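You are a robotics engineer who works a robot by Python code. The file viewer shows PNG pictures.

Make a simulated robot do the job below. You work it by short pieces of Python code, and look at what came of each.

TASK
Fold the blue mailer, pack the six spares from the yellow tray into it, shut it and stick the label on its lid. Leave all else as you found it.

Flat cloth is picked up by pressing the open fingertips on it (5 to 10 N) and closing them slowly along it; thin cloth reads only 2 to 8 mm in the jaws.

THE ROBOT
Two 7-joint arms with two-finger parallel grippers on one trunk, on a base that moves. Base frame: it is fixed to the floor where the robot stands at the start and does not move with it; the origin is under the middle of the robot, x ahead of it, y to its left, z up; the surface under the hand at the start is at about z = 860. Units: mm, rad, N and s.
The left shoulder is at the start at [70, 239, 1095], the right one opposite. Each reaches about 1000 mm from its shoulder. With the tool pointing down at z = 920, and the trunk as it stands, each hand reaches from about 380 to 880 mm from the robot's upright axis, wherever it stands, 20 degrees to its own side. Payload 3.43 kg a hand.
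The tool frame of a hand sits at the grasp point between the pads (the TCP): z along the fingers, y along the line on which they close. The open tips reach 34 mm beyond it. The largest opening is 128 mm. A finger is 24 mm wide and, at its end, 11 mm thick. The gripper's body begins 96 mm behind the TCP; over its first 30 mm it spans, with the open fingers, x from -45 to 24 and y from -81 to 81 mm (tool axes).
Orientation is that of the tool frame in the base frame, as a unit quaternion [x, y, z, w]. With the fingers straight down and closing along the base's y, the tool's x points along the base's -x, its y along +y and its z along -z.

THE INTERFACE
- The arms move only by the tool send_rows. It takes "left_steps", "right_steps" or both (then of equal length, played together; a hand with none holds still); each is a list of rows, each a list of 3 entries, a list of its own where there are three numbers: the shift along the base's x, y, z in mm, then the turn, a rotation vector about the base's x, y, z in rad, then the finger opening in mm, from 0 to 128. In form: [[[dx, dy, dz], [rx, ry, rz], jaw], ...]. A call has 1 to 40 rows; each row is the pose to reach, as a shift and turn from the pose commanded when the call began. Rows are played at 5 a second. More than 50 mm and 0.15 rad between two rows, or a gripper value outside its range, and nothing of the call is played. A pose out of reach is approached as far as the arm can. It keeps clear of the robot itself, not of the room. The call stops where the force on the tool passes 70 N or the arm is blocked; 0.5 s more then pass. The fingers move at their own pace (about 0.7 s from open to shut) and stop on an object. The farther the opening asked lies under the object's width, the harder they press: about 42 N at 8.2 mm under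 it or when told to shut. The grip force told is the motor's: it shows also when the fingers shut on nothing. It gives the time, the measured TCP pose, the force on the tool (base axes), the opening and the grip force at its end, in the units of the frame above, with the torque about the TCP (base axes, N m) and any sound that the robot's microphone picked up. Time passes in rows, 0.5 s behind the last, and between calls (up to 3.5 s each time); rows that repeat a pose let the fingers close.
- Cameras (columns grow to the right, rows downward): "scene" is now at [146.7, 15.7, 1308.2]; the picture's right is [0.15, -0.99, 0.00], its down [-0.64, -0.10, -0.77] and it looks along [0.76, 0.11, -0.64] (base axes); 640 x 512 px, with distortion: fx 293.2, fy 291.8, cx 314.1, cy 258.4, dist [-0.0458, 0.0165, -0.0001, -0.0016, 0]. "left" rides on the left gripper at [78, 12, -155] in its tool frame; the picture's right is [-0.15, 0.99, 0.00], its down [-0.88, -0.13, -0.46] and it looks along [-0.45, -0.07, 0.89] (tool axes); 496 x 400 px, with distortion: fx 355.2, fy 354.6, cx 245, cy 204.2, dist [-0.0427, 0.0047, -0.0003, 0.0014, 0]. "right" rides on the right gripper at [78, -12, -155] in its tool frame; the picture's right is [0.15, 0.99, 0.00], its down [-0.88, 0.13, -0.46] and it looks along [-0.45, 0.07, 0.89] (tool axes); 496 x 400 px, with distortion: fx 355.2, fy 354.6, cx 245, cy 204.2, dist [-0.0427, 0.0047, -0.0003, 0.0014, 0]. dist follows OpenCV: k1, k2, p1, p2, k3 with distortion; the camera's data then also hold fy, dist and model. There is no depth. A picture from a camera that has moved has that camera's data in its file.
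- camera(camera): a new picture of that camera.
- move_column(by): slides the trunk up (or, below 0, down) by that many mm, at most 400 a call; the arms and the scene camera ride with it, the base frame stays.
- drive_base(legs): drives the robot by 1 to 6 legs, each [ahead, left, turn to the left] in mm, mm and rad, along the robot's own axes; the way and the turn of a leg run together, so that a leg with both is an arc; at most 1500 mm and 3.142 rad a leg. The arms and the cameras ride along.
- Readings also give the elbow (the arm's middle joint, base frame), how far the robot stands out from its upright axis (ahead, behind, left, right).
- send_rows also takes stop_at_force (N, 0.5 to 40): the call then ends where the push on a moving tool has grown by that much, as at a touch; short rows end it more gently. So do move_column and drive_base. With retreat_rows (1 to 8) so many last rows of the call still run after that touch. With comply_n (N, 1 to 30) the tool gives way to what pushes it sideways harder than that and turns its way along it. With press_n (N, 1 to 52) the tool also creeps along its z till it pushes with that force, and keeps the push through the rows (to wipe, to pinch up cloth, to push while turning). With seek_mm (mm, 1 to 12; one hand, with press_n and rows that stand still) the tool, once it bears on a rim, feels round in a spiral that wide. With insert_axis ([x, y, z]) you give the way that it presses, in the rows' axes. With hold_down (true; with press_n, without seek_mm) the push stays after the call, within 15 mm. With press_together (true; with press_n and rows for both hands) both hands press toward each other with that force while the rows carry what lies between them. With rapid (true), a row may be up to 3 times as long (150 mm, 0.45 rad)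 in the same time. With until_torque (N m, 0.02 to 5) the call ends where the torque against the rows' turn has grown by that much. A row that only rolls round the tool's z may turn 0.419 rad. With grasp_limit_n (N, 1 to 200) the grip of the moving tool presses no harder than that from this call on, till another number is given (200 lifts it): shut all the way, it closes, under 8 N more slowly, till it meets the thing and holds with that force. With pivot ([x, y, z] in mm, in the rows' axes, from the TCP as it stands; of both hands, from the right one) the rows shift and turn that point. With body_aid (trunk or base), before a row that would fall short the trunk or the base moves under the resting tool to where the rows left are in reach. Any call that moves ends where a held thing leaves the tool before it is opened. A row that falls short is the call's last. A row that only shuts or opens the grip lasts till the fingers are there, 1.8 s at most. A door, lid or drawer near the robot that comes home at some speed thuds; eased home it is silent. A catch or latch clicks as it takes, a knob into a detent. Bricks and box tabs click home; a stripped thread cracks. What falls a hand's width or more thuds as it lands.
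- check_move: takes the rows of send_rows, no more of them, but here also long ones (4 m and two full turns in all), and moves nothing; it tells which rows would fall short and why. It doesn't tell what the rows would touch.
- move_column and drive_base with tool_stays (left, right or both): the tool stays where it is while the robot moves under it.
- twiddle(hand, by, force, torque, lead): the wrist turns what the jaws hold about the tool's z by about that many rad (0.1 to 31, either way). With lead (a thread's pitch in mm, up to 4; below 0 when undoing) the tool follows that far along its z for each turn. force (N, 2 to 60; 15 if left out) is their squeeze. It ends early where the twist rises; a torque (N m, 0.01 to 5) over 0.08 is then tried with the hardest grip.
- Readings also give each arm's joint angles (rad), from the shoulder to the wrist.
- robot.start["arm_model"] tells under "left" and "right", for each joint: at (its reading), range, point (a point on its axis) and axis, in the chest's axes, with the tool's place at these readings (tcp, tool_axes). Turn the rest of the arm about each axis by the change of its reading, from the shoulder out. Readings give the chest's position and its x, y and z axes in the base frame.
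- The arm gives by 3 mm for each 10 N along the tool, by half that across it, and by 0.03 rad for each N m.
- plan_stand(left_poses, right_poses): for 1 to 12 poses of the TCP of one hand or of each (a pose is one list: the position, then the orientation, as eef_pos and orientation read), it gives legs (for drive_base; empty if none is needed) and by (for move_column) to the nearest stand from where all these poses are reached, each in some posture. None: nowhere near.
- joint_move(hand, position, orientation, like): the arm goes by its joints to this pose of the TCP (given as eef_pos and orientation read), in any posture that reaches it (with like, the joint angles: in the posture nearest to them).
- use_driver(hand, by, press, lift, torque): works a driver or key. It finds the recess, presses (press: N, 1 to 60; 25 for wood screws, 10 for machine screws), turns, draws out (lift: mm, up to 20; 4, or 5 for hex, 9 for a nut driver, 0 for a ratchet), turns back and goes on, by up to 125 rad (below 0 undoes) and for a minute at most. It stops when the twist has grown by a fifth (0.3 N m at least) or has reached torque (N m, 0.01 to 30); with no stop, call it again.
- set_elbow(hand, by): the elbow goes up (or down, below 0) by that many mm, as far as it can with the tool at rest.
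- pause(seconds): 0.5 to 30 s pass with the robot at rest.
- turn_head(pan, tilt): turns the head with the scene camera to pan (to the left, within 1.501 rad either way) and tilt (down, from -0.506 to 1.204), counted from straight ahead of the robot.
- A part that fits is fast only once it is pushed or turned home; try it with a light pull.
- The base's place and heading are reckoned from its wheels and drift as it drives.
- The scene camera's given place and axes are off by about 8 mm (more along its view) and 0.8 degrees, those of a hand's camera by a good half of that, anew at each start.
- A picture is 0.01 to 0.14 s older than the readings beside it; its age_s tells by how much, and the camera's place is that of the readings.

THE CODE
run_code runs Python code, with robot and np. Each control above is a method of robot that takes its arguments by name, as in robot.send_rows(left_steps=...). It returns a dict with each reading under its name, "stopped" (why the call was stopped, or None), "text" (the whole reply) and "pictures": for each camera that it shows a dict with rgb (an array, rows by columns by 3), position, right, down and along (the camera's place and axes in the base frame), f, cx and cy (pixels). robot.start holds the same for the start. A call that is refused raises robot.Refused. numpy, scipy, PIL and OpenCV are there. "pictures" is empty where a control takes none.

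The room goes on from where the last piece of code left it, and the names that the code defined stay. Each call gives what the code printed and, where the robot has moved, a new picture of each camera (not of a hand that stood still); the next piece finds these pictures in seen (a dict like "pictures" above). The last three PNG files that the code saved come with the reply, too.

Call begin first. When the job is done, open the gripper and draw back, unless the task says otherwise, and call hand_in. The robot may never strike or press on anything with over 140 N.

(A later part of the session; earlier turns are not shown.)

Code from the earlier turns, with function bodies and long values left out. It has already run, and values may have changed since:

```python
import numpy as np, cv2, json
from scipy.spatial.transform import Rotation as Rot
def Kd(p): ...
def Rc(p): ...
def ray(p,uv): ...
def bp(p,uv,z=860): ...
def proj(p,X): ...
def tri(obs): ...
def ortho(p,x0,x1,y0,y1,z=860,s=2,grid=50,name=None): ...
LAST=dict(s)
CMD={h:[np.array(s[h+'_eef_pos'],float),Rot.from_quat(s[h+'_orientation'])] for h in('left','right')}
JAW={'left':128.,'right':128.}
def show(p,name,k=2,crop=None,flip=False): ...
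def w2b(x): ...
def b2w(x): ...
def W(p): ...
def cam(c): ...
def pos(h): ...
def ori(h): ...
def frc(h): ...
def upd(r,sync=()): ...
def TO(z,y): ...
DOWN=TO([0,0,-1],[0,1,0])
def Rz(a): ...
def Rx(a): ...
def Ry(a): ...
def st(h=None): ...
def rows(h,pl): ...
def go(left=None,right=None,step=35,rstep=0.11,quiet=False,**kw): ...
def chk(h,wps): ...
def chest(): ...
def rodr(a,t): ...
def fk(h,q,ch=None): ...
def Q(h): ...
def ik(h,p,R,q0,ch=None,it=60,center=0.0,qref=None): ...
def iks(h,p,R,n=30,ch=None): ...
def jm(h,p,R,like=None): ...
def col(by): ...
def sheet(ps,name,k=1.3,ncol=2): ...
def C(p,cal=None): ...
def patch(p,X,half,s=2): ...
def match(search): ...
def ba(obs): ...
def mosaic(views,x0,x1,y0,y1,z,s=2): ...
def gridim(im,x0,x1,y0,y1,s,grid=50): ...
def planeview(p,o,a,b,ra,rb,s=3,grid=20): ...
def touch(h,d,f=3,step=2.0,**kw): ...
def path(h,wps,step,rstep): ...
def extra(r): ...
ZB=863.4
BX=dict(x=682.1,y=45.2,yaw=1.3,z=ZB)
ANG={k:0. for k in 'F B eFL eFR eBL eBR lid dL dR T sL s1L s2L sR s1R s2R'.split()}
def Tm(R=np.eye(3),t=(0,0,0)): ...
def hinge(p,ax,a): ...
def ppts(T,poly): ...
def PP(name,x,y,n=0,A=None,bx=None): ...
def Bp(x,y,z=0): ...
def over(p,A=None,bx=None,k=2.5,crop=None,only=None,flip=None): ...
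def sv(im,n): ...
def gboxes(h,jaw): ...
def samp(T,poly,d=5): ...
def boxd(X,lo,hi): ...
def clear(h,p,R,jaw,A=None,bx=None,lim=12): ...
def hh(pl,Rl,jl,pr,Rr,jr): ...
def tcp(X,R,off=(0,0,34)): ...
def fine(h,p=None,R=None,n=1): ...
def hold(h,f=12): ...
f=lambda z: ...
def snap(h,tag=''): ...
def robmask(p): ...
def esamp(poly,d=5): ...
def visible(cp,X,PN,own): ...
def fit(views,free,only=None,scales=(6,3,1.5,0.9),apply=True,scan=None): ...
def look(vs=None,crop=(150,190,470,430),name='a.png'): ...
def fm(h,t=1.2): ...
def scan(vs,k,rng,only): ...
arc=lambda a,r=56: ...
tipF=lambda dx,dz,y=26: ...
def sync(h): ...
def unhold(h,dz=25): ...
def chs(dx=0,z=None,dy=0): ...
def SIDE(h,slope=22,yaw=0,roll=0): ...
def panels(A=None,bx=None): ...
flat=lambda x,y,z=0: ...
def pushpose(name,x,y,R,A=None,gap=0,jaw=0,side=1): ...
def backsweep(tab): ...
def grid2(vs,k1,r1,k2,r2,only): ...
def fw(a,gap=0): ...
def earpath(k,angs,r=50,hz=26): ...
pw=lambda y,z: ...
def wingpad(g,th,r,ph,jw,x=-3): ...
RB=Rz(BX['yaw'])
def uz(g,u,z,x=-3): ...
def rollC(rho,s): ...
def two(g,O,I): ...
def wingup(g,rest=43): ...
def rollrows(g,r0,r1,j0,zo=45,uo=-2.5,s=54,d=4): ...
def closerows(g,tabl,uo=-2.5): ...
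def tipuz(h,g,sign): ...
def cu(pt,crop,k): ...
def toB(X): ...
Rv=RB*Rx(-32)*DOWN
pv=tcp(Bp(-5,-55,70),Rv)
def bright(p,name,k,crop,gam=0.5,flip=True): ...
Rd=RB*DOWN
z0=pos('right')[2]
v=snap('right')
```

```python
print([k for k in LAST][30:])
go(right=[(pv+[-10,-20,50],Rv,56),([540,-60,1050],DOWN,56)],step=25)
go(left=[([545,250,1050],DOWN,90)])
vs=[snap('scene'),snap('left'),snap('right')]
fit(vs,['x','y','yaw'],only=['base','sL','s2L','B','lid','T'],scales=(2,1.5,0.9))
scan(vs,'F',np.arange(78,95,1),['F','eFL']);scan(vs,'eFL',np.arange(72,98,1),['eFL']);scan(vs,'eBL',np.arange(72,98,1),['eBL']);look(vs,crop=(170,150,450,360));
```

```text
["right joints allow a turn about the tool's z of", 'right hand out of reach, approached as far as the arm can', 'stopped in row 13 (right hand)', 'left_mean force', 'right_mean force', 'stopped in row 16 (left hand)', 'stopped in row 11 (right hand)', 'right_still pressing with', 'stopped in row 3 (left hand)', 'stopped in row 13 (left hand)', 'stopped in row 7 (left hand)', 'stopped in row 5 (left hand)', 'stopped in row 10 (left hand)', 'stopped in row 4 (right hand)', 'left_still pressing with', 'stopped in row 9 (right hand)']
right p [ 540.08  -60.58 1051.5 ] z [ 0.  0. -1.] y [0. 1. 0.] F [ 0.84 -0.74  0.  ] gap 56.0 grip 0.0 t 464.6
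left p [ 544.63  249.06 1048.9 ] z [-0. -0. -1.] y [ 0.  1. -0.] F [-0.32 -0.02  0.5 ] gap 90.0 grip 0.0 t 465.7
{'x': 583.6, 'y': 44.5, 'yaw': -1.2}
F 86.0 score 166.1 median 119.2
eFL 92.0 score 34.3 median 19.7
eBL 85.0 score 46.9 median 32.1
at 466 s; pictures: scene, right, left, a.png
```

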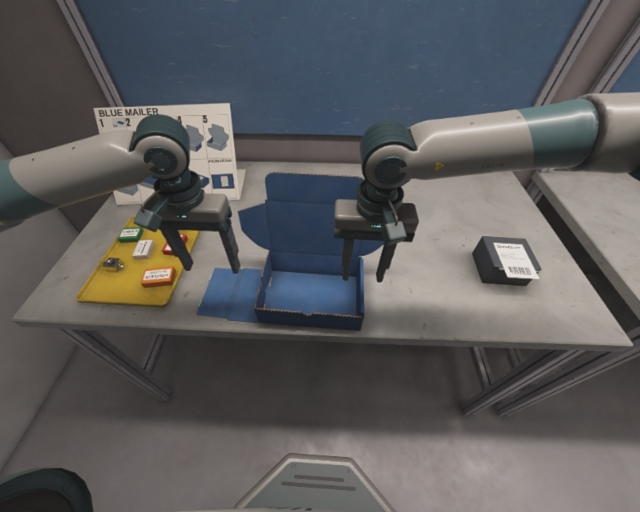

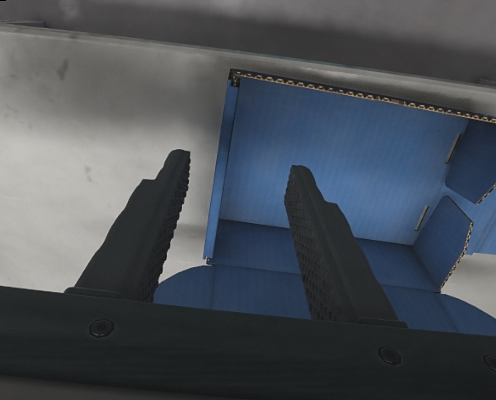

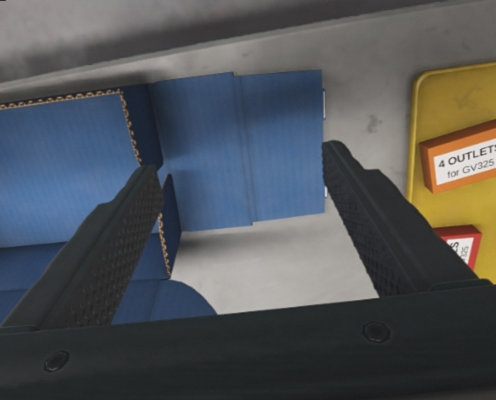

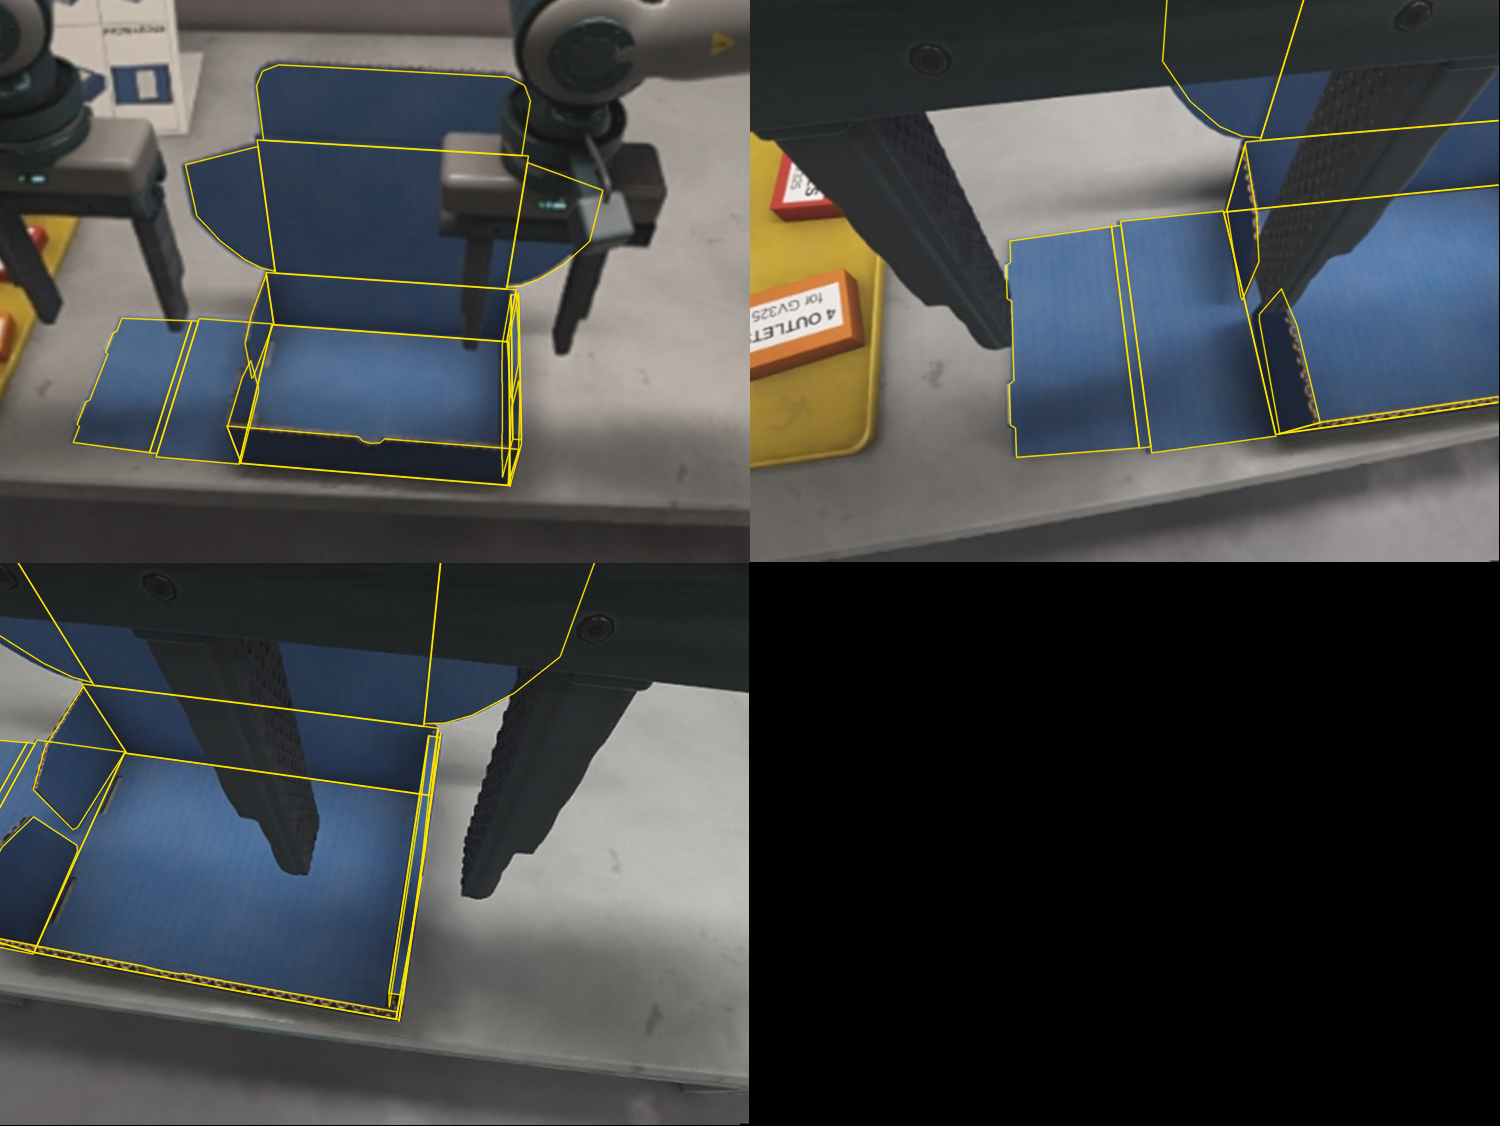

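```python
ANG.update(eFL=86,eBL=85,F=86)
RB=Rz(BX['yaw']);ey=RB.apply([0,1,0])
Rh=RB*Ry(-5)*DOWN;jh=56;ph=tcp(Bp(0,-54,0),Rh,(12,0,34))
jw=90;Rw=RB*Rx(-4)*DOWN
pw=lambda y,z:tcp(Bp(-1,y,z),Rw,(0,jw/2,34))
go(right=[(ph+[-12,0,110],Rh,jh),(ph+[0,0,30],Rh,jh),(ph+[0,0,5],Rh,jh)],left=[(pw(284,90),Rw,jw),(pw(284,5),Rw,jw)],step=22)
hold('right',28)
touch('left',[0,0,-13],2,0.8)
CMD['left'][1]=ori('left')
p0=pos('left');go(left=[(p0-ey*4,)],step=2,quiet=True)
sync('left');p0=pos('left')
go(left=[(p0,None,None,10)],press_n=3.5,insert_axis=w2b(-ey).tolist())
pe=lambda:toB(pos('left')+ori('left').apply([0,jw/2,34]))
print('pad edge',pe())
if abs(pe()[1]-276)<3.5 and frc('left')[1]>1.5:
    sync('left');R0=ori('left');X0=pos('left')+R0.apply([0,jw/2,34]);wps=[]
    for z in (1.5,4,7,10,14,18,22,26,30,35):
        R=Rot.from_rotvec(RB.apply([-np.radians(z*0.3),0,0]))*R0
        wps.append((tcp(X0-ey*(150-np.sqrt(150**2-z*z))+[0,0,z],R,(0,jw/2,34)),R))
    go(left=wps,press_n=4.5,insert_axis=w2b(-ey).tolist());print('pad edge',pe())
```

```text
left p [586.28 284.65 904.4 ] z [-0.01 -0.08 -1.  ] y [ 0.02  1.   -0.08] F [ 0.22  0.05 -0.4 ] gap 90.0 grip 0.0 t 468.2
right p [593.38  -9.98 904.  ] z [ 0.09  0.   -1.  ] y [0.03 1.   0.  ] F [1.06 0.86 0.3 ] gap 56.0 grip 0.0 t 468.2
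[]
right p [592.42 -10.45 897.8 ] z [ 0.08  0.   -1.  ] y [0.03 1.   0.  ] F [-2.34 -2.58 29.3 ] gap 56.1 grip 0.9 t 469.6
STOPPED stopped in row 11 (left hand): the force on the tool changed by as much as was asked; the commanded pose now lies on the row's line, as far along as the tool got
left p [587.75 283.94 897.6 ] z [-0.01 -0.08 -1.  ] y [ 0.02  1.   -0.08] F [ 0.12 -0.34  1.8 ] gap 90.0 grip 0.1 t 472.3
   off target by 5.5 mm 0.009 rad
left p [586.91 279.61 896.3 ] z [-0.   -0.07 -1.  ] y [ 0.02  1.   -0.07] F [1.39 3.67 1.4 ] gap 90.4 grip 1.6 t 475.3
pad edge [ -1.6 277.5  -4.4]
left p [586.72 278.11 940.4 ] z [-0.   -0.25 -0.97] y [ 0.02  0.97 -0.25] F [0.32 0.43 0.2 ] gap 89.7 grip 0.1 t 478.0
   off target by 5.3 mm 0.006 rad
pad edge [ -1.8 268.7  32.8]
at 478 s; pictures: scene, right, left
```

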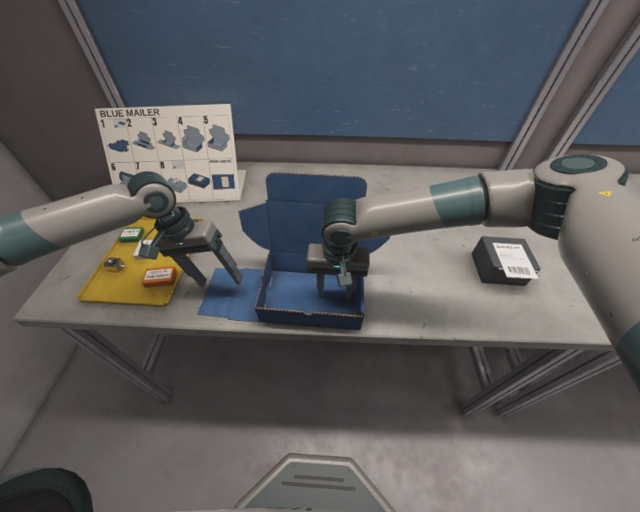

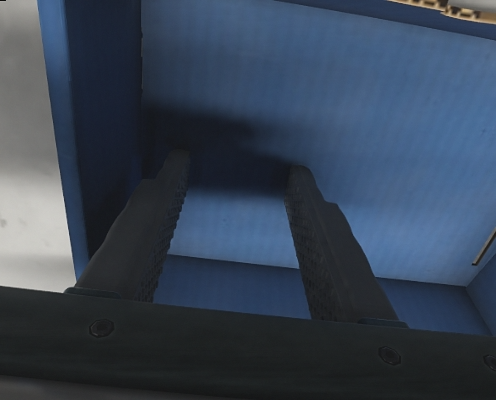

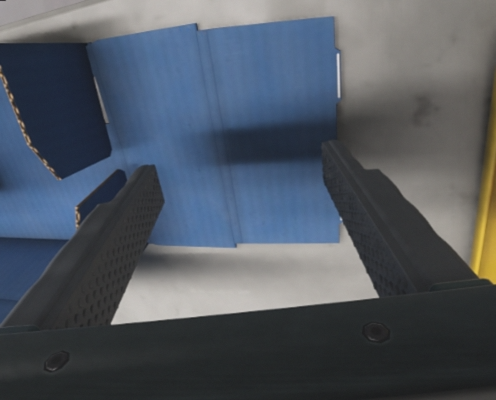

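```python
sync('left')
go(left=[(pw(288,32),Rw,jw),(pw(286,5),Rw,jw)],step=12)
touch('left',[0,0,-13],2,0.8)
CMD['left'][1]=ori('left')
p0=pos('left');go(left=[(p0-ey*5,)],step=2,quiet=True)
sync('left');p0=pos('left')
go(left=[(p0,None,None,10)],press_n=5,insert_axis=w2b(-ey).tolist())
print('pad edge',pe())
v0=snap('left')
if abs(pe()[1]-276)<3.5 and frc('left')[1]>2.5:
    sync('left');R0=ori('left');X0=pos('left')+R0.apply([0,jw/2,34]);wps=[]
    for z,t in ((2,0),(5,2),(9,6),(13,11),(17,16),(21,21),(25,26),(29,30)):
        R=Rot.from_rotvec(RB.apply([-np.radians(t),0,0]))*R0
        wps.append((tcp(X0-ey*(150-np.sqrt(150**2-z*z)+t*0.04)+[0,0,z],R,(0,jw/2,34)),R))
    go(left=wps,press_n=5,insert_axis=w2b(-ey).tolist());print('pad edge',pe())
```

```text
left p [589.51 289.38 903.  ] z [-0.   -0.08 -1.  ] y [ 0.02  1.   -0.08] F [ 0.24 -0.27  1.  ] gap 89.7 grip 0.0 t 480.4
   off target by 3.3 mm 0.009 rad
STOPPED stopped in row 11 (left hand): the force on the tool changed by as much as was asked; the commanded pose now lies on the row's line, as far along as the tool got
left p [589.86 287.21 898.2 ] z [-0.   -0.07 -1.  ] y [ 0.02  1.   -0.07] F [-0.8   0.11  0.9 ] gap 89.8 grip 0.1 t 483.0
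   off target by 6.1 mm 0.005 rad
left p [588.65 279.15 899.2 ] z [-0.   -0.07 -1.  ] y [ 0.02  1.   -0.07] F [-0.85  4.99 -0.1 ] gap 90.4 grip 2.8 t 486.3
   off target by 6.0 mm 0.013 rad
pad edge [ -0.2 277.3  -1.2]
left p [589.29 288.19 943.  ] z [-0.01 -0.56 -0.83] y [ 0.02  0.83 -0.56] F [-0.06 -0.61  0.6 ] gap 89.9 grip 0.1 t 488.5
   off target by 11.2 mm 0.010 rad
pad edge [  0.7 261.7  26.1]
at 488 s; pictures: scene, left
```

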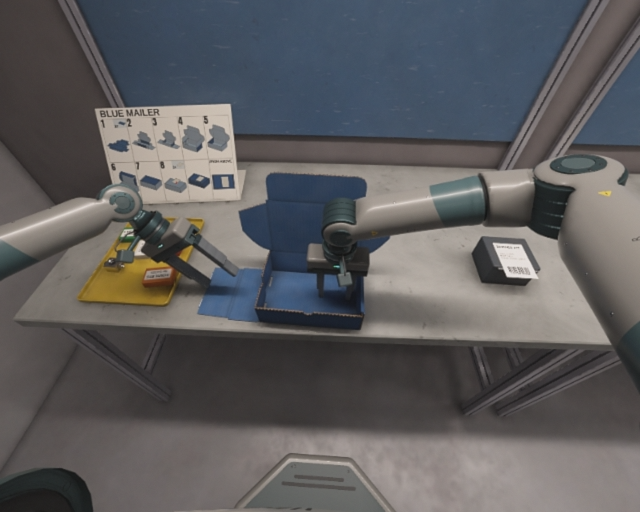

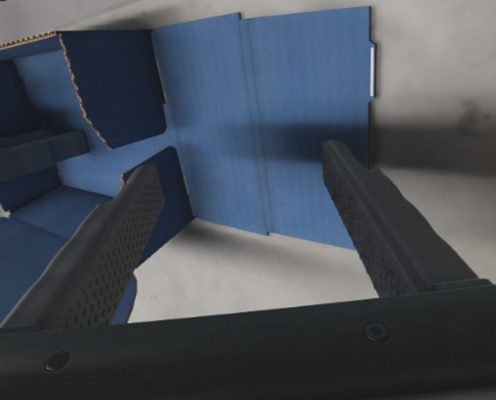

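```python
sync('left')
Rw=RB*Rx(-3)*DOWN
go(left=[(pw(288,36),Rw,jw),(pw(285,5),Rw,jw)],step=12)
touch('left',[0,0,-13],2,0.8)
CMD['left'][1]=ori('left')
p0=pos('left');go(left=[(p0-ey*4-[0,0,1.2],)],step=2,quiet=True)
p0=CMD['left'][0]
go(left=[(p0,None,None,10)],press_n=7,insert_axis=w2b(-ey).tolist())
print('pad edge',pe())
if abs(pe()[1]-276)<3.5 and frc('left')[1]>3.5:
    sync('left');R0=ori('left');X0=pos('left')+R0.apply([0,jw/2,34]);wps=[]
    for z in (3,7,11,15,19,23,27,31):
        R=Rot.from_rotvec(RB.apply([-np.radians(z*0.25),0,0]))*R0
        wps.append((tcp(X0-ey*(105-np.sqrt(105**2-z*z))+[0,0,z],R,(0,jw/2,34)),R))
    go(left=wps,press_n=6,insert_axis=w2b(-ey).tolist());print('pad edge',pe())
```

```text
left p [588.66 286.19 905.3 ] z [-0.01 -0.05 -1.  ] y [ 0.02  1.   -0.05] F [ 1.01 -0.89  0.2 ] gap 89.9 grip 0.0 t 490.6
STOPPED stopped in row 13 (left hand): the force on the tool changed by as much as was asked; the commanded pose now lies on the row's line, as far along as the tool got
left p [587.86 284.74 897.2 ] z [-0.01 -0.05 -1.  ] y [ 0.02  1.   -0.05] F [-1.16  0.31  0.2 ] gap 89.9 grip 0.1 t 493.7
   off target by 5.7 mm 0.006 rad
left p [587.78 277.83 896.4 ] z [-0.01 -0.04 -1.  ] y [ 0.02  1.   -0.04] F [-0.33  5.78  0.5 ] gap 90.6 grip 3.9 t 496.9
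pad edge [ -1.1 276.9  -2.8]
left p [587.77 277.42 931.5 ] z [-0.01 -0.18 -0.98] y [ 0.02  0.98 -0.18] F [-0.49  4.79 -0.1 ] gap 90.4 grip 2.7 t 499.0
pad edge [ -1.3 271.3  26.7]
at 499 s; pictures: scene, left
```

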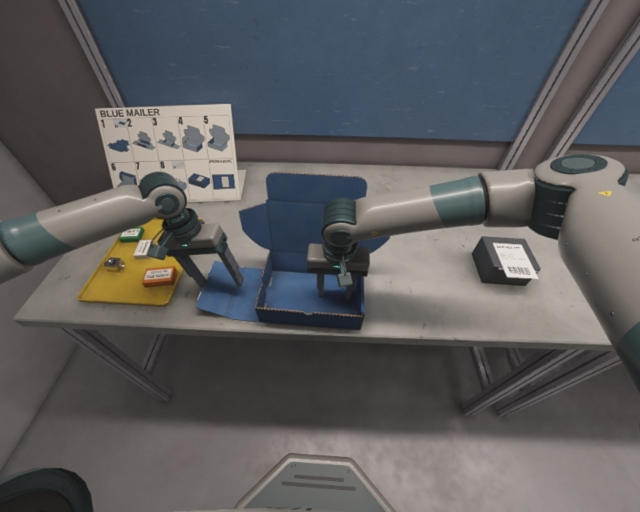

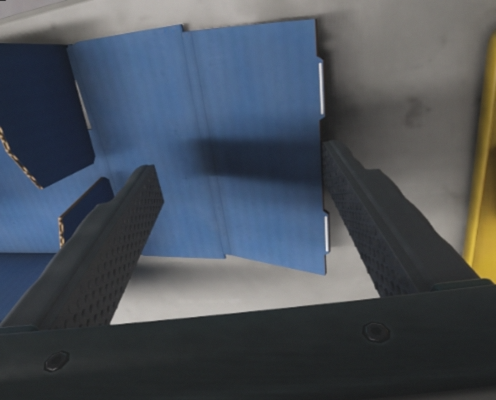

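```python
wtab=[(12.5,152,15),(15.5,150.5,25),(19,148,38),(25,144,48),(33,138,52),(42,132,55),(55,128,55),(68,127,55),(80,127,55)]
w=[wingpad(1,*t,jw,x=-1) for t in wtab]
c=pos('left')-ey*1.5;CMD['left']=[c,ori('left')]
go(left=w[:5],step=8,rstep=0.07)
ok=abs(frc('left')[1])>0.6
vs=[snap('scene'),snap('left'),snap('right')];ANG.update(sL=28,s1L=6,s2L=6);look(vs,crop=(170,190,410,370))
```

```text
left p [588.25 279.98 997.9 ] z [-0.01 -0.79 -0.61] y [ 0.02  0.61 -0.79] F [-0.83  1.56  0.3 ] gap 90.0 grip 0.6 t 502.5
   off target by 3.0 mm 0.009 rad
at 502 s; pictures: scene, left, a.png
```

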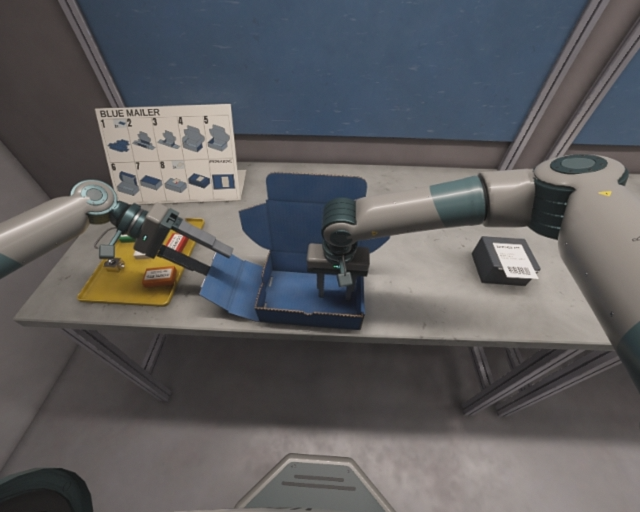

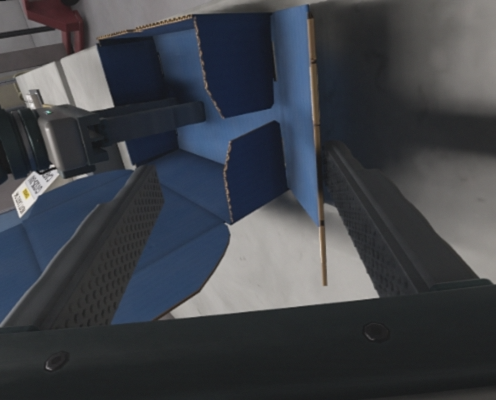

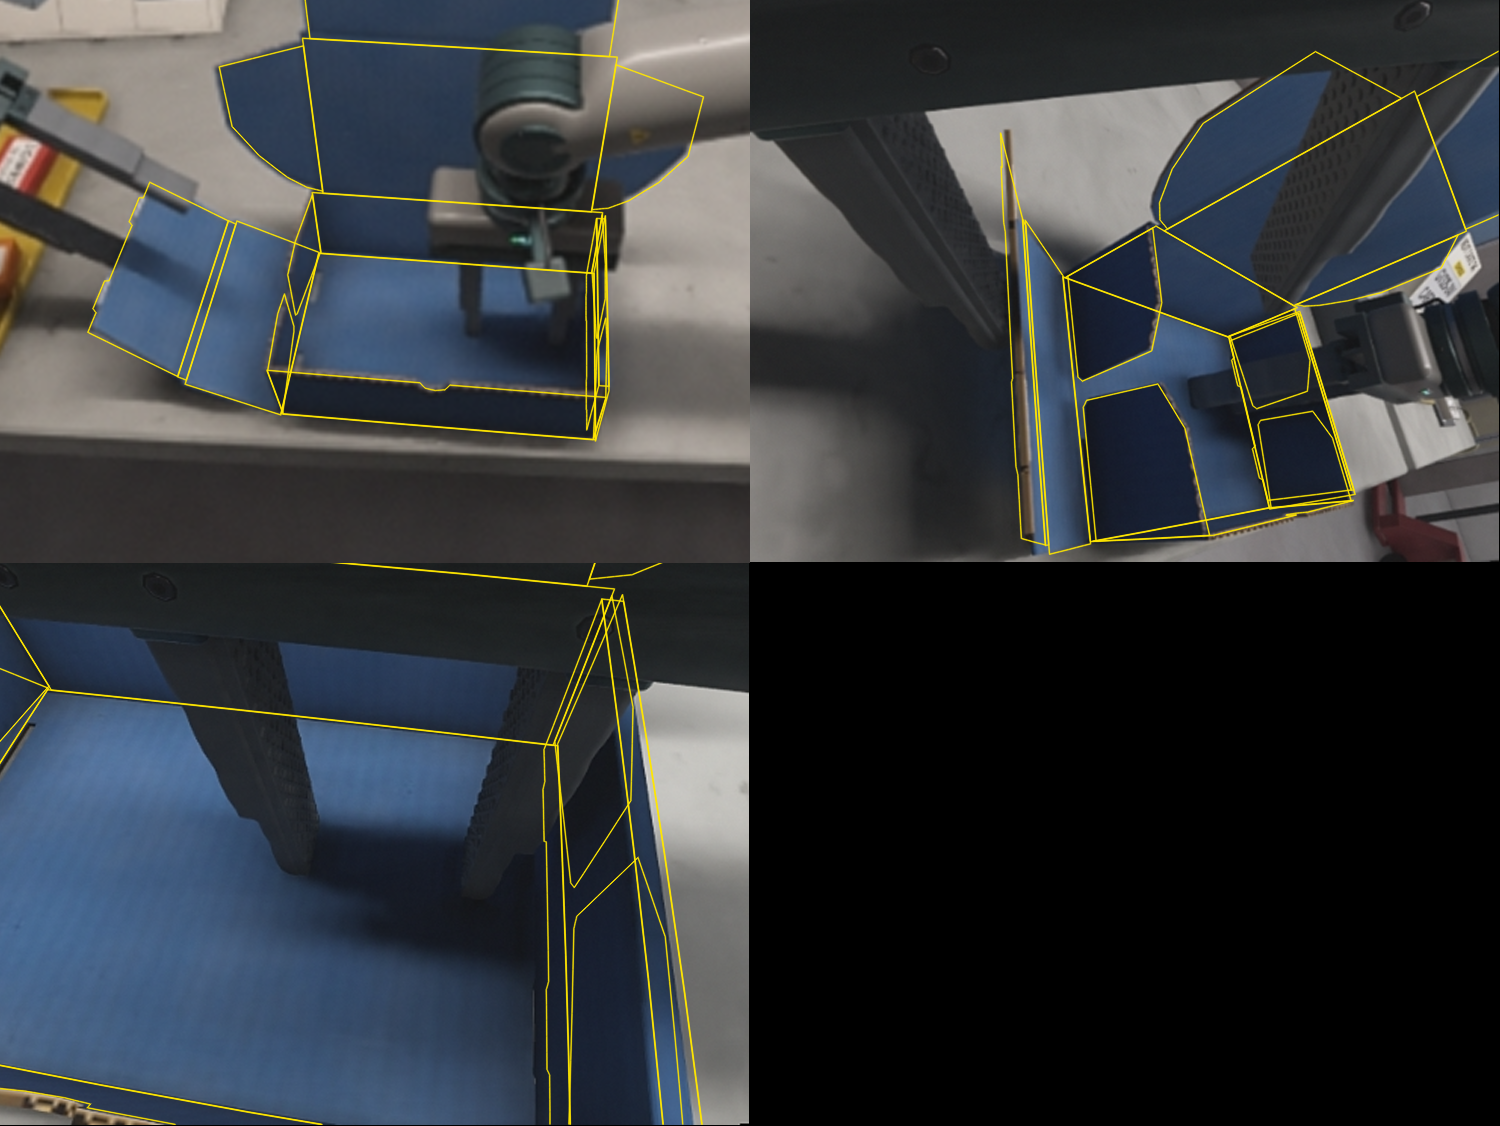

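```python
go(left=w[5:],step=8,rstep=0.06)
go(left=[w[7],w[6],w[5],wingpad(1,35,175,55,jw)],step=12,rstep=0.06,quiet=True)
go(left=[(pos('left')+[0,30,0],None,0)],quiet=True)
vs=[snap('scene'),snap('left'),snap('right')];ANG.update(sL=44,s1L=2,s2L=2);look(vs,crop=(170,190,410,370),name='b.png')
h,a,b,c=wingup(1)
pl=path(h,a,10,0.1);print([x for x in (clear(h,p,R,0,lim=4) for p,R,j in pl) if x])
chk('left',a+b+[c[-1]]+[two(1,(-2.5,45),rollC(r_,55)) for r_ in(20,45,70,90,110,125)])
print([hh(*two(1,(-2.5,45),rollC(r_,55)),pos('right'),ori('right'),jh) for r_ in(70,110,128)])
```

```text
left p [ 584.41  188.91 1047.2 ] z [-0.01 -0.82 -0.57] y [ 0.02  0.57 -0.82] F [0.15 0.58 0.6 ] gap 89.9 grip 0.4 t 505.9
[]
every row is in reach
[(50.3, 'f-', 'body'), (50.9, 'f-u', 'body'), (18.8, 'body', 'body')]
at 510 s; pictures: scene, left, b.png
```

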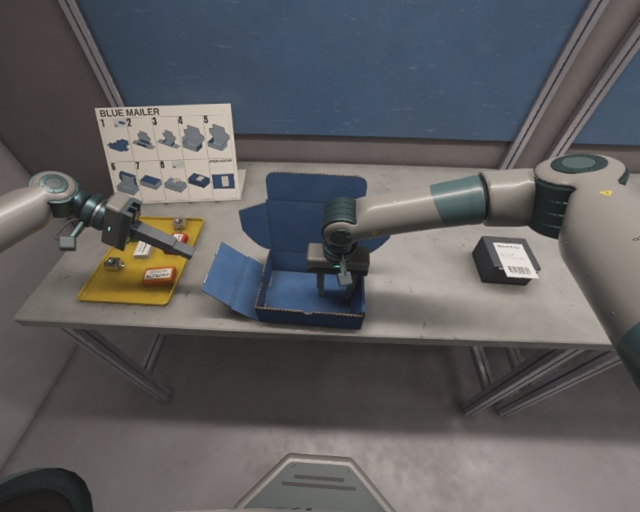

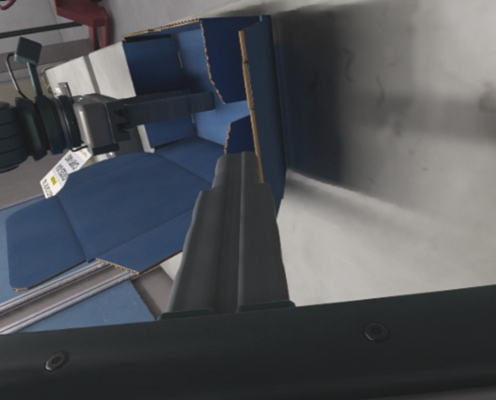

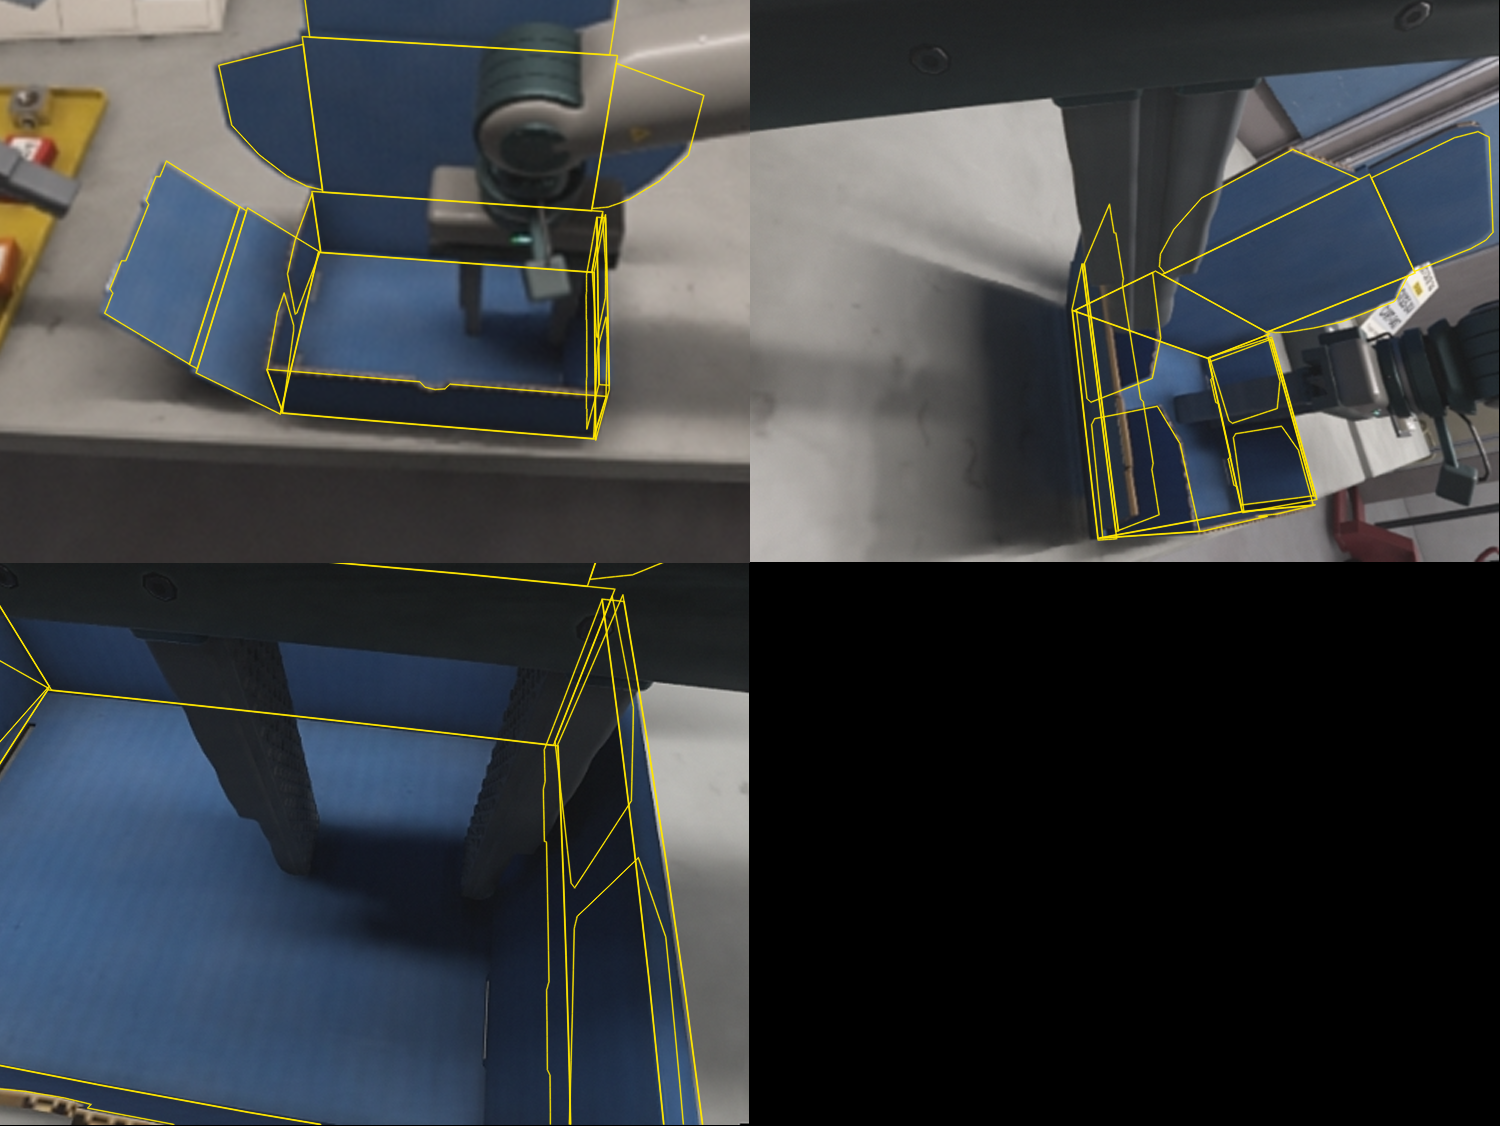

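```python
BX['y']+=0.8
h,a,b,c=wingup(1)
go(left=a,step=20);go(left=b,step=8);go(left=c,step=8)
w=[two(1,(-14,46),rollC(14,55)),two(1,(-6,45),rollC(20,55)),two(1,(-3,45),rollC(28,55))]
go(left=[(p,R,91 if i<2 else 88) for i,(p,R,j) in enumerate(w)],step=4,rstep=0.04)
go(left=rollrows(1,32,88,88),step=8,rstep=0.08)
ANG.update(sL=89.5,s1L=44,s2L=44)
vs=[snap('scene'),snap('left'),snap('right')];look(vs,crop=(190,190,410,355));st('right')
```

```text
left p [585.27 314.3  940.4 ] z [-0.02 -0.92 -0.4 ] y [ 0.01  0.4  -0.92] F [-0.21  0.37 -0.2 ] gap 0.3 grip 31.9 t 512.0
left p [ 584.01  202.98 1009.4 ] z [-0.02 -0.92 -0.4 ] y [ 0.02  0.4  -0.92] F [ 0.3   0.34 -0.3 ] gap 0.3 grip 32.1 t 516.4
left p [582.76 219.67 969.5 ] z [-0.02 -0.92 -0.39] y [ 0.02  0.39 -0.92] F [ 0.57  0.57 -0.7 ] gap 88.5 grip 0.6 t 519.2
left p [582.35 187.39 963.  ] z [-0.02 -0.95 -0.31] y [ 0.01  0.31 -0.95] F [1.29 2.14 0.5 ] gap 87.5 grip 0.0 t 521.5
left p [582.15 156.29 957.4 ] z [-0.   -0.54 -0.84] y [ 0.02  0.84 -0.54] F [-0.33  2.26  2.5 ] gap 71.8 grip 0.2 t 524.9
right p [592.82 -10.14 897.8 ] z [ 0.08  0.   -1.  ] y [0.02 1.   0.  ] F [-1.18 -2.48 26.7 ] gap 56.1 grip 0.1 t 524.9
at 525 s; pictures: scene, left, a.png
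```

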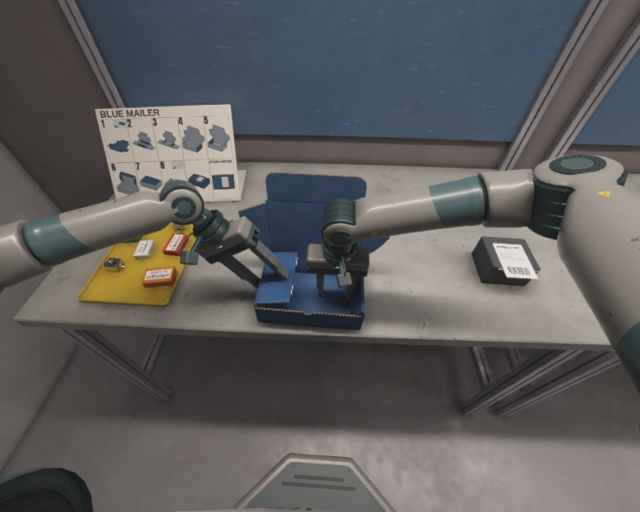

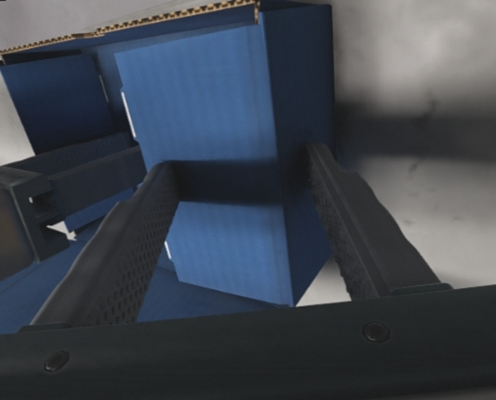

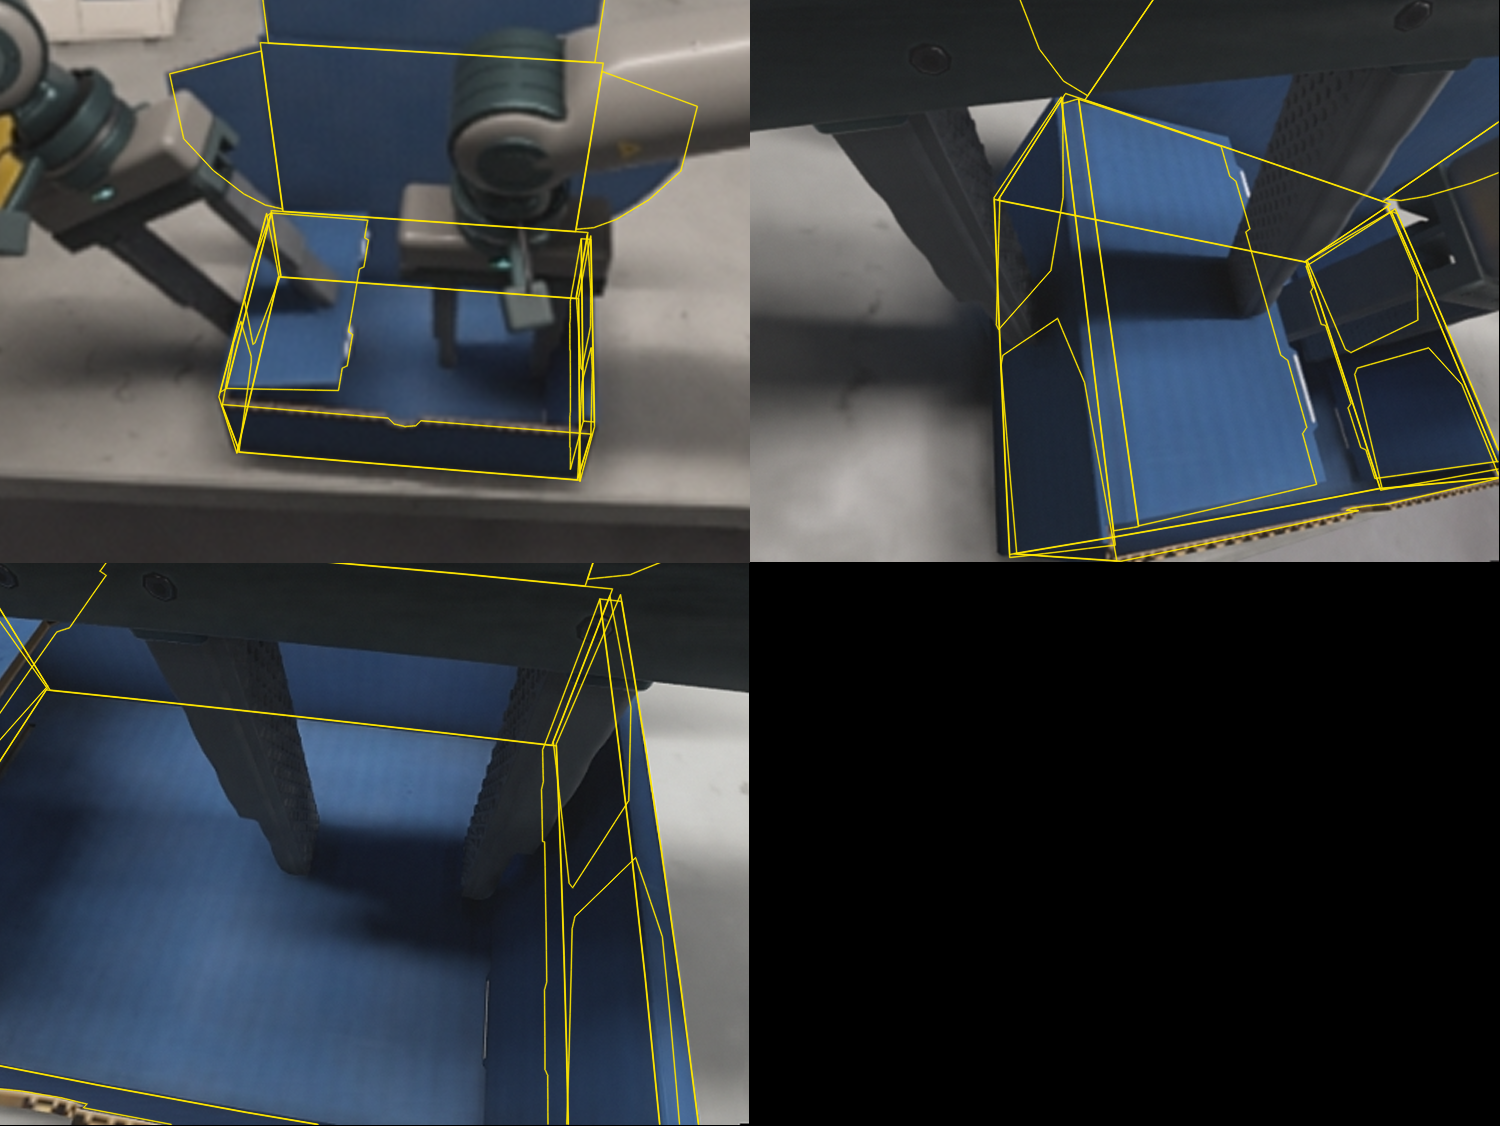

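```python
go(left=rollrows(1,92,124,JAW['left']),step=8,rstep=0.08)
go(left=closerows(1,[(52,41),(48,33),(44,25),(40,19),(36,15),(32,13),(28,12)],-3.5),step=8,rstep=0.05)
print('outer',tipuz('left',1,1),'inner',tipuz('left',1,-1))
def report(h,g,tag=''):
    o='right' if h=='left' else 'left'
    print(tag,'outer',tipuz(h,g,1),'inner',tipuz(h,g,-1),'F',frc(h),'gap',LAST[h+'_finger_gap'],'grip',LAST[h+'_grip_force'],'holder',pos(o))
for ui,j,z in((20,24,12.5),(16,21,13),(12,18,13.5),(9,18,14),(6,18,14.5),(4,18,15)):
    p,R,_=two(1,(ui-j,z),(ui,z));r=go(left=[(p,R,j,2)],quiet=True);report('left',1,ui)
    if extra(r) or abs(frc('left')[1])>16: break
vs=[snap('scene'),snap('left'),snap('right')]
bright(vs[1],'c.png',5,(150,0,350,220),0.7);bright(vs[2],'a.png',8,(400,180,496,310),0.7)
```

```text
left p [582.98 143.86 947.4 ] z [ 0.   -0.09 -1.  ] y [ 0.02  1.   -0.09] F [-0.57  2.53  3.5 ] gap 56.6 grip 0.5 t 527.1
   off target by 3.4 mm 0.016 rad
STOPPED stopped in row 14 (left hand): the held thing left the tool; the commanded pose is now the measured one
left p [582.19 154.11 915.4 ] z [ 0.01 -0.   -1.  ] y [ 0.02  1.   -0.  ] F [-0.49 -0.28  0.  ] gap 31.1 grip 1.3 t 530.4
   off target by 6.1 mm 0.008 rad
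outer [-3.9 18. ] inner [27.2 18. ]
20 outer [-3.2 17.5] inner [22.9 17.7] F [-4.54 -1.9  11.  ] gap 26.1 grip 11.2 holder [592.79 -10.24 897.8 ]
16 outer [-2.7 18. ] inner [21.2 18.4] F [-2.99 -2.31 11.3 ] gap 23.9 grip 16.7 holder [592.82 -10.14 897.8 ]
12 outer [-3.5 17.4] inner [18.5 18. ] F [-3.1  -3.11 10.9 ] gap 22.0 grip 17.3 holder [592.91 -10.17 897.8 ]
9 outer [-3.6 17.4] inner [18.4 18. ] F [ -2.1  -10.62   7.8 ] gap 22.0 grip 17.6 holder [592.91 -10.17 897.8 ]
6 outer [-4.7 17.9] inner [16.4 18.3] F [ -0.4  -16.66   6.9 ] gap 21.1 grip 12.9 holder [594.12  -9.14 897.1 ]
at 534 s; pictures: scene, left, c.png, a.png
```

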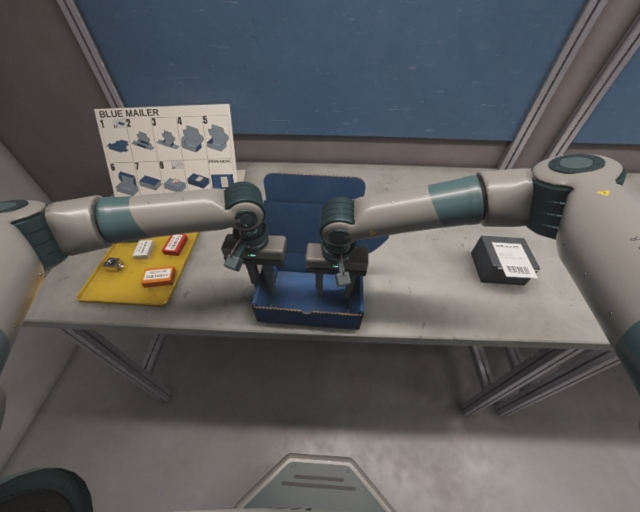

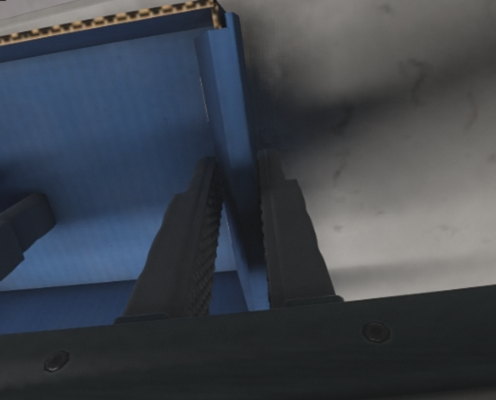

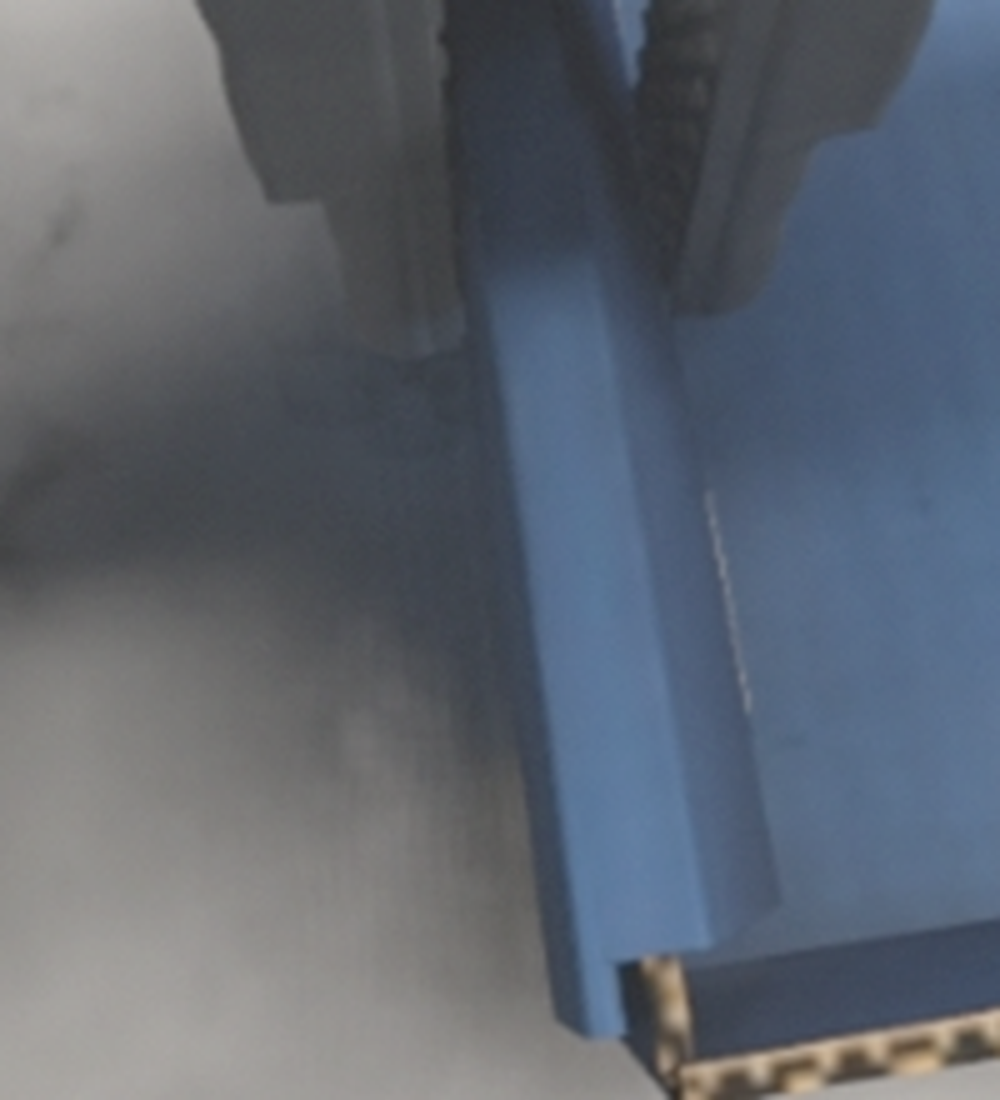

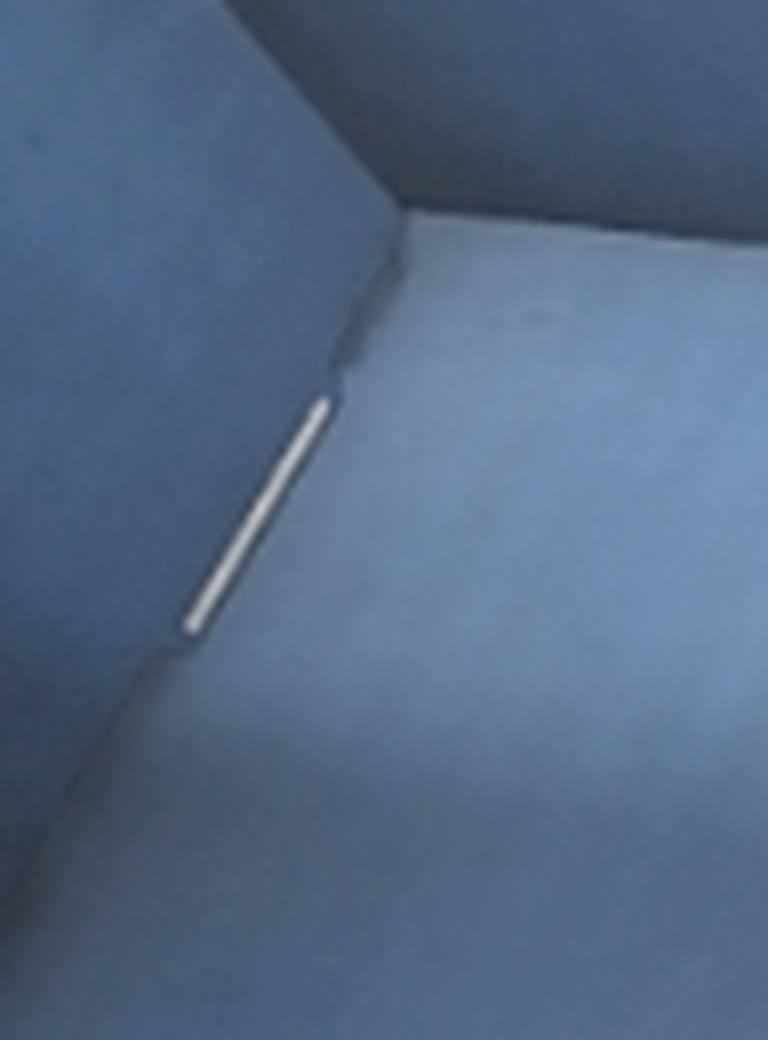

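```python
tabv=[]
for ui,j,z in((10,27,20),(8,27,21),(6,27,21),(4,27,21),(2,27,21)):
    p,R,_=two(1,(ui-j,z),(ui,z));r=go(left=[(p,R,j,3)],quiet=True);report('left',1,ui)
    tabv.append(snap('right'))
    if extra(r) or abs(frc('left')[1])>17: break
def strip(ps,name,crop,k,gam=0.7):
    ims=[cv2.resize((255*(p['rgb'][crop[1]:crop[3],crop[0]:crop[2]]/255.)**gam).astype('u1')[::-1,::-1],None,fx=k,fy=k,interpolation=cv2.INTER_CUBIC) for p in ps];sv(np.hstack(ims),name)
strip(tabv,'a.png',(436,200,496,300),5)
vl=snap('left');bright(vl,'c.png',5,(150,0,350,220),0.7)
```

```text
10 outer [-14.   17.5] inner [13.7 17.9] F [ 0.2  -9.37 -3.4 ] gap 27.7 grip 4.5 holder [593.74  -8.22 897.3 ]
8 outer [-16.   18.6] inner [11.8 19. ] F [ -0.39 -10.04  -4.9 ] gap 27.8 grip 5.2 holder [593.74  -8.22 897.3 ]
6 outer [-17.2  19. ] inner [10.7 19.4] F [ -0.12 -10.94  -5.2 ] gap 27.9 grip 5.3 holder [593.77  -8.12 897.3 ]
4 outer [-19.3  19.3] inner [ 8.8 19.7] F [  0.12 -11.62  -3.5 ] gap 28.1 grip 5.6 holder [593.79  -8.02 897.3 ]
2 outer [-18.9  18.7] inner [ 9.4 19.1] F [  0.17 -12.98  -2.7 ] gap 28.3 grip 6.2 holder [593.79  -8.02 897.3 ]
at 538 s; pictures: scene, left, a.png, c.png
```

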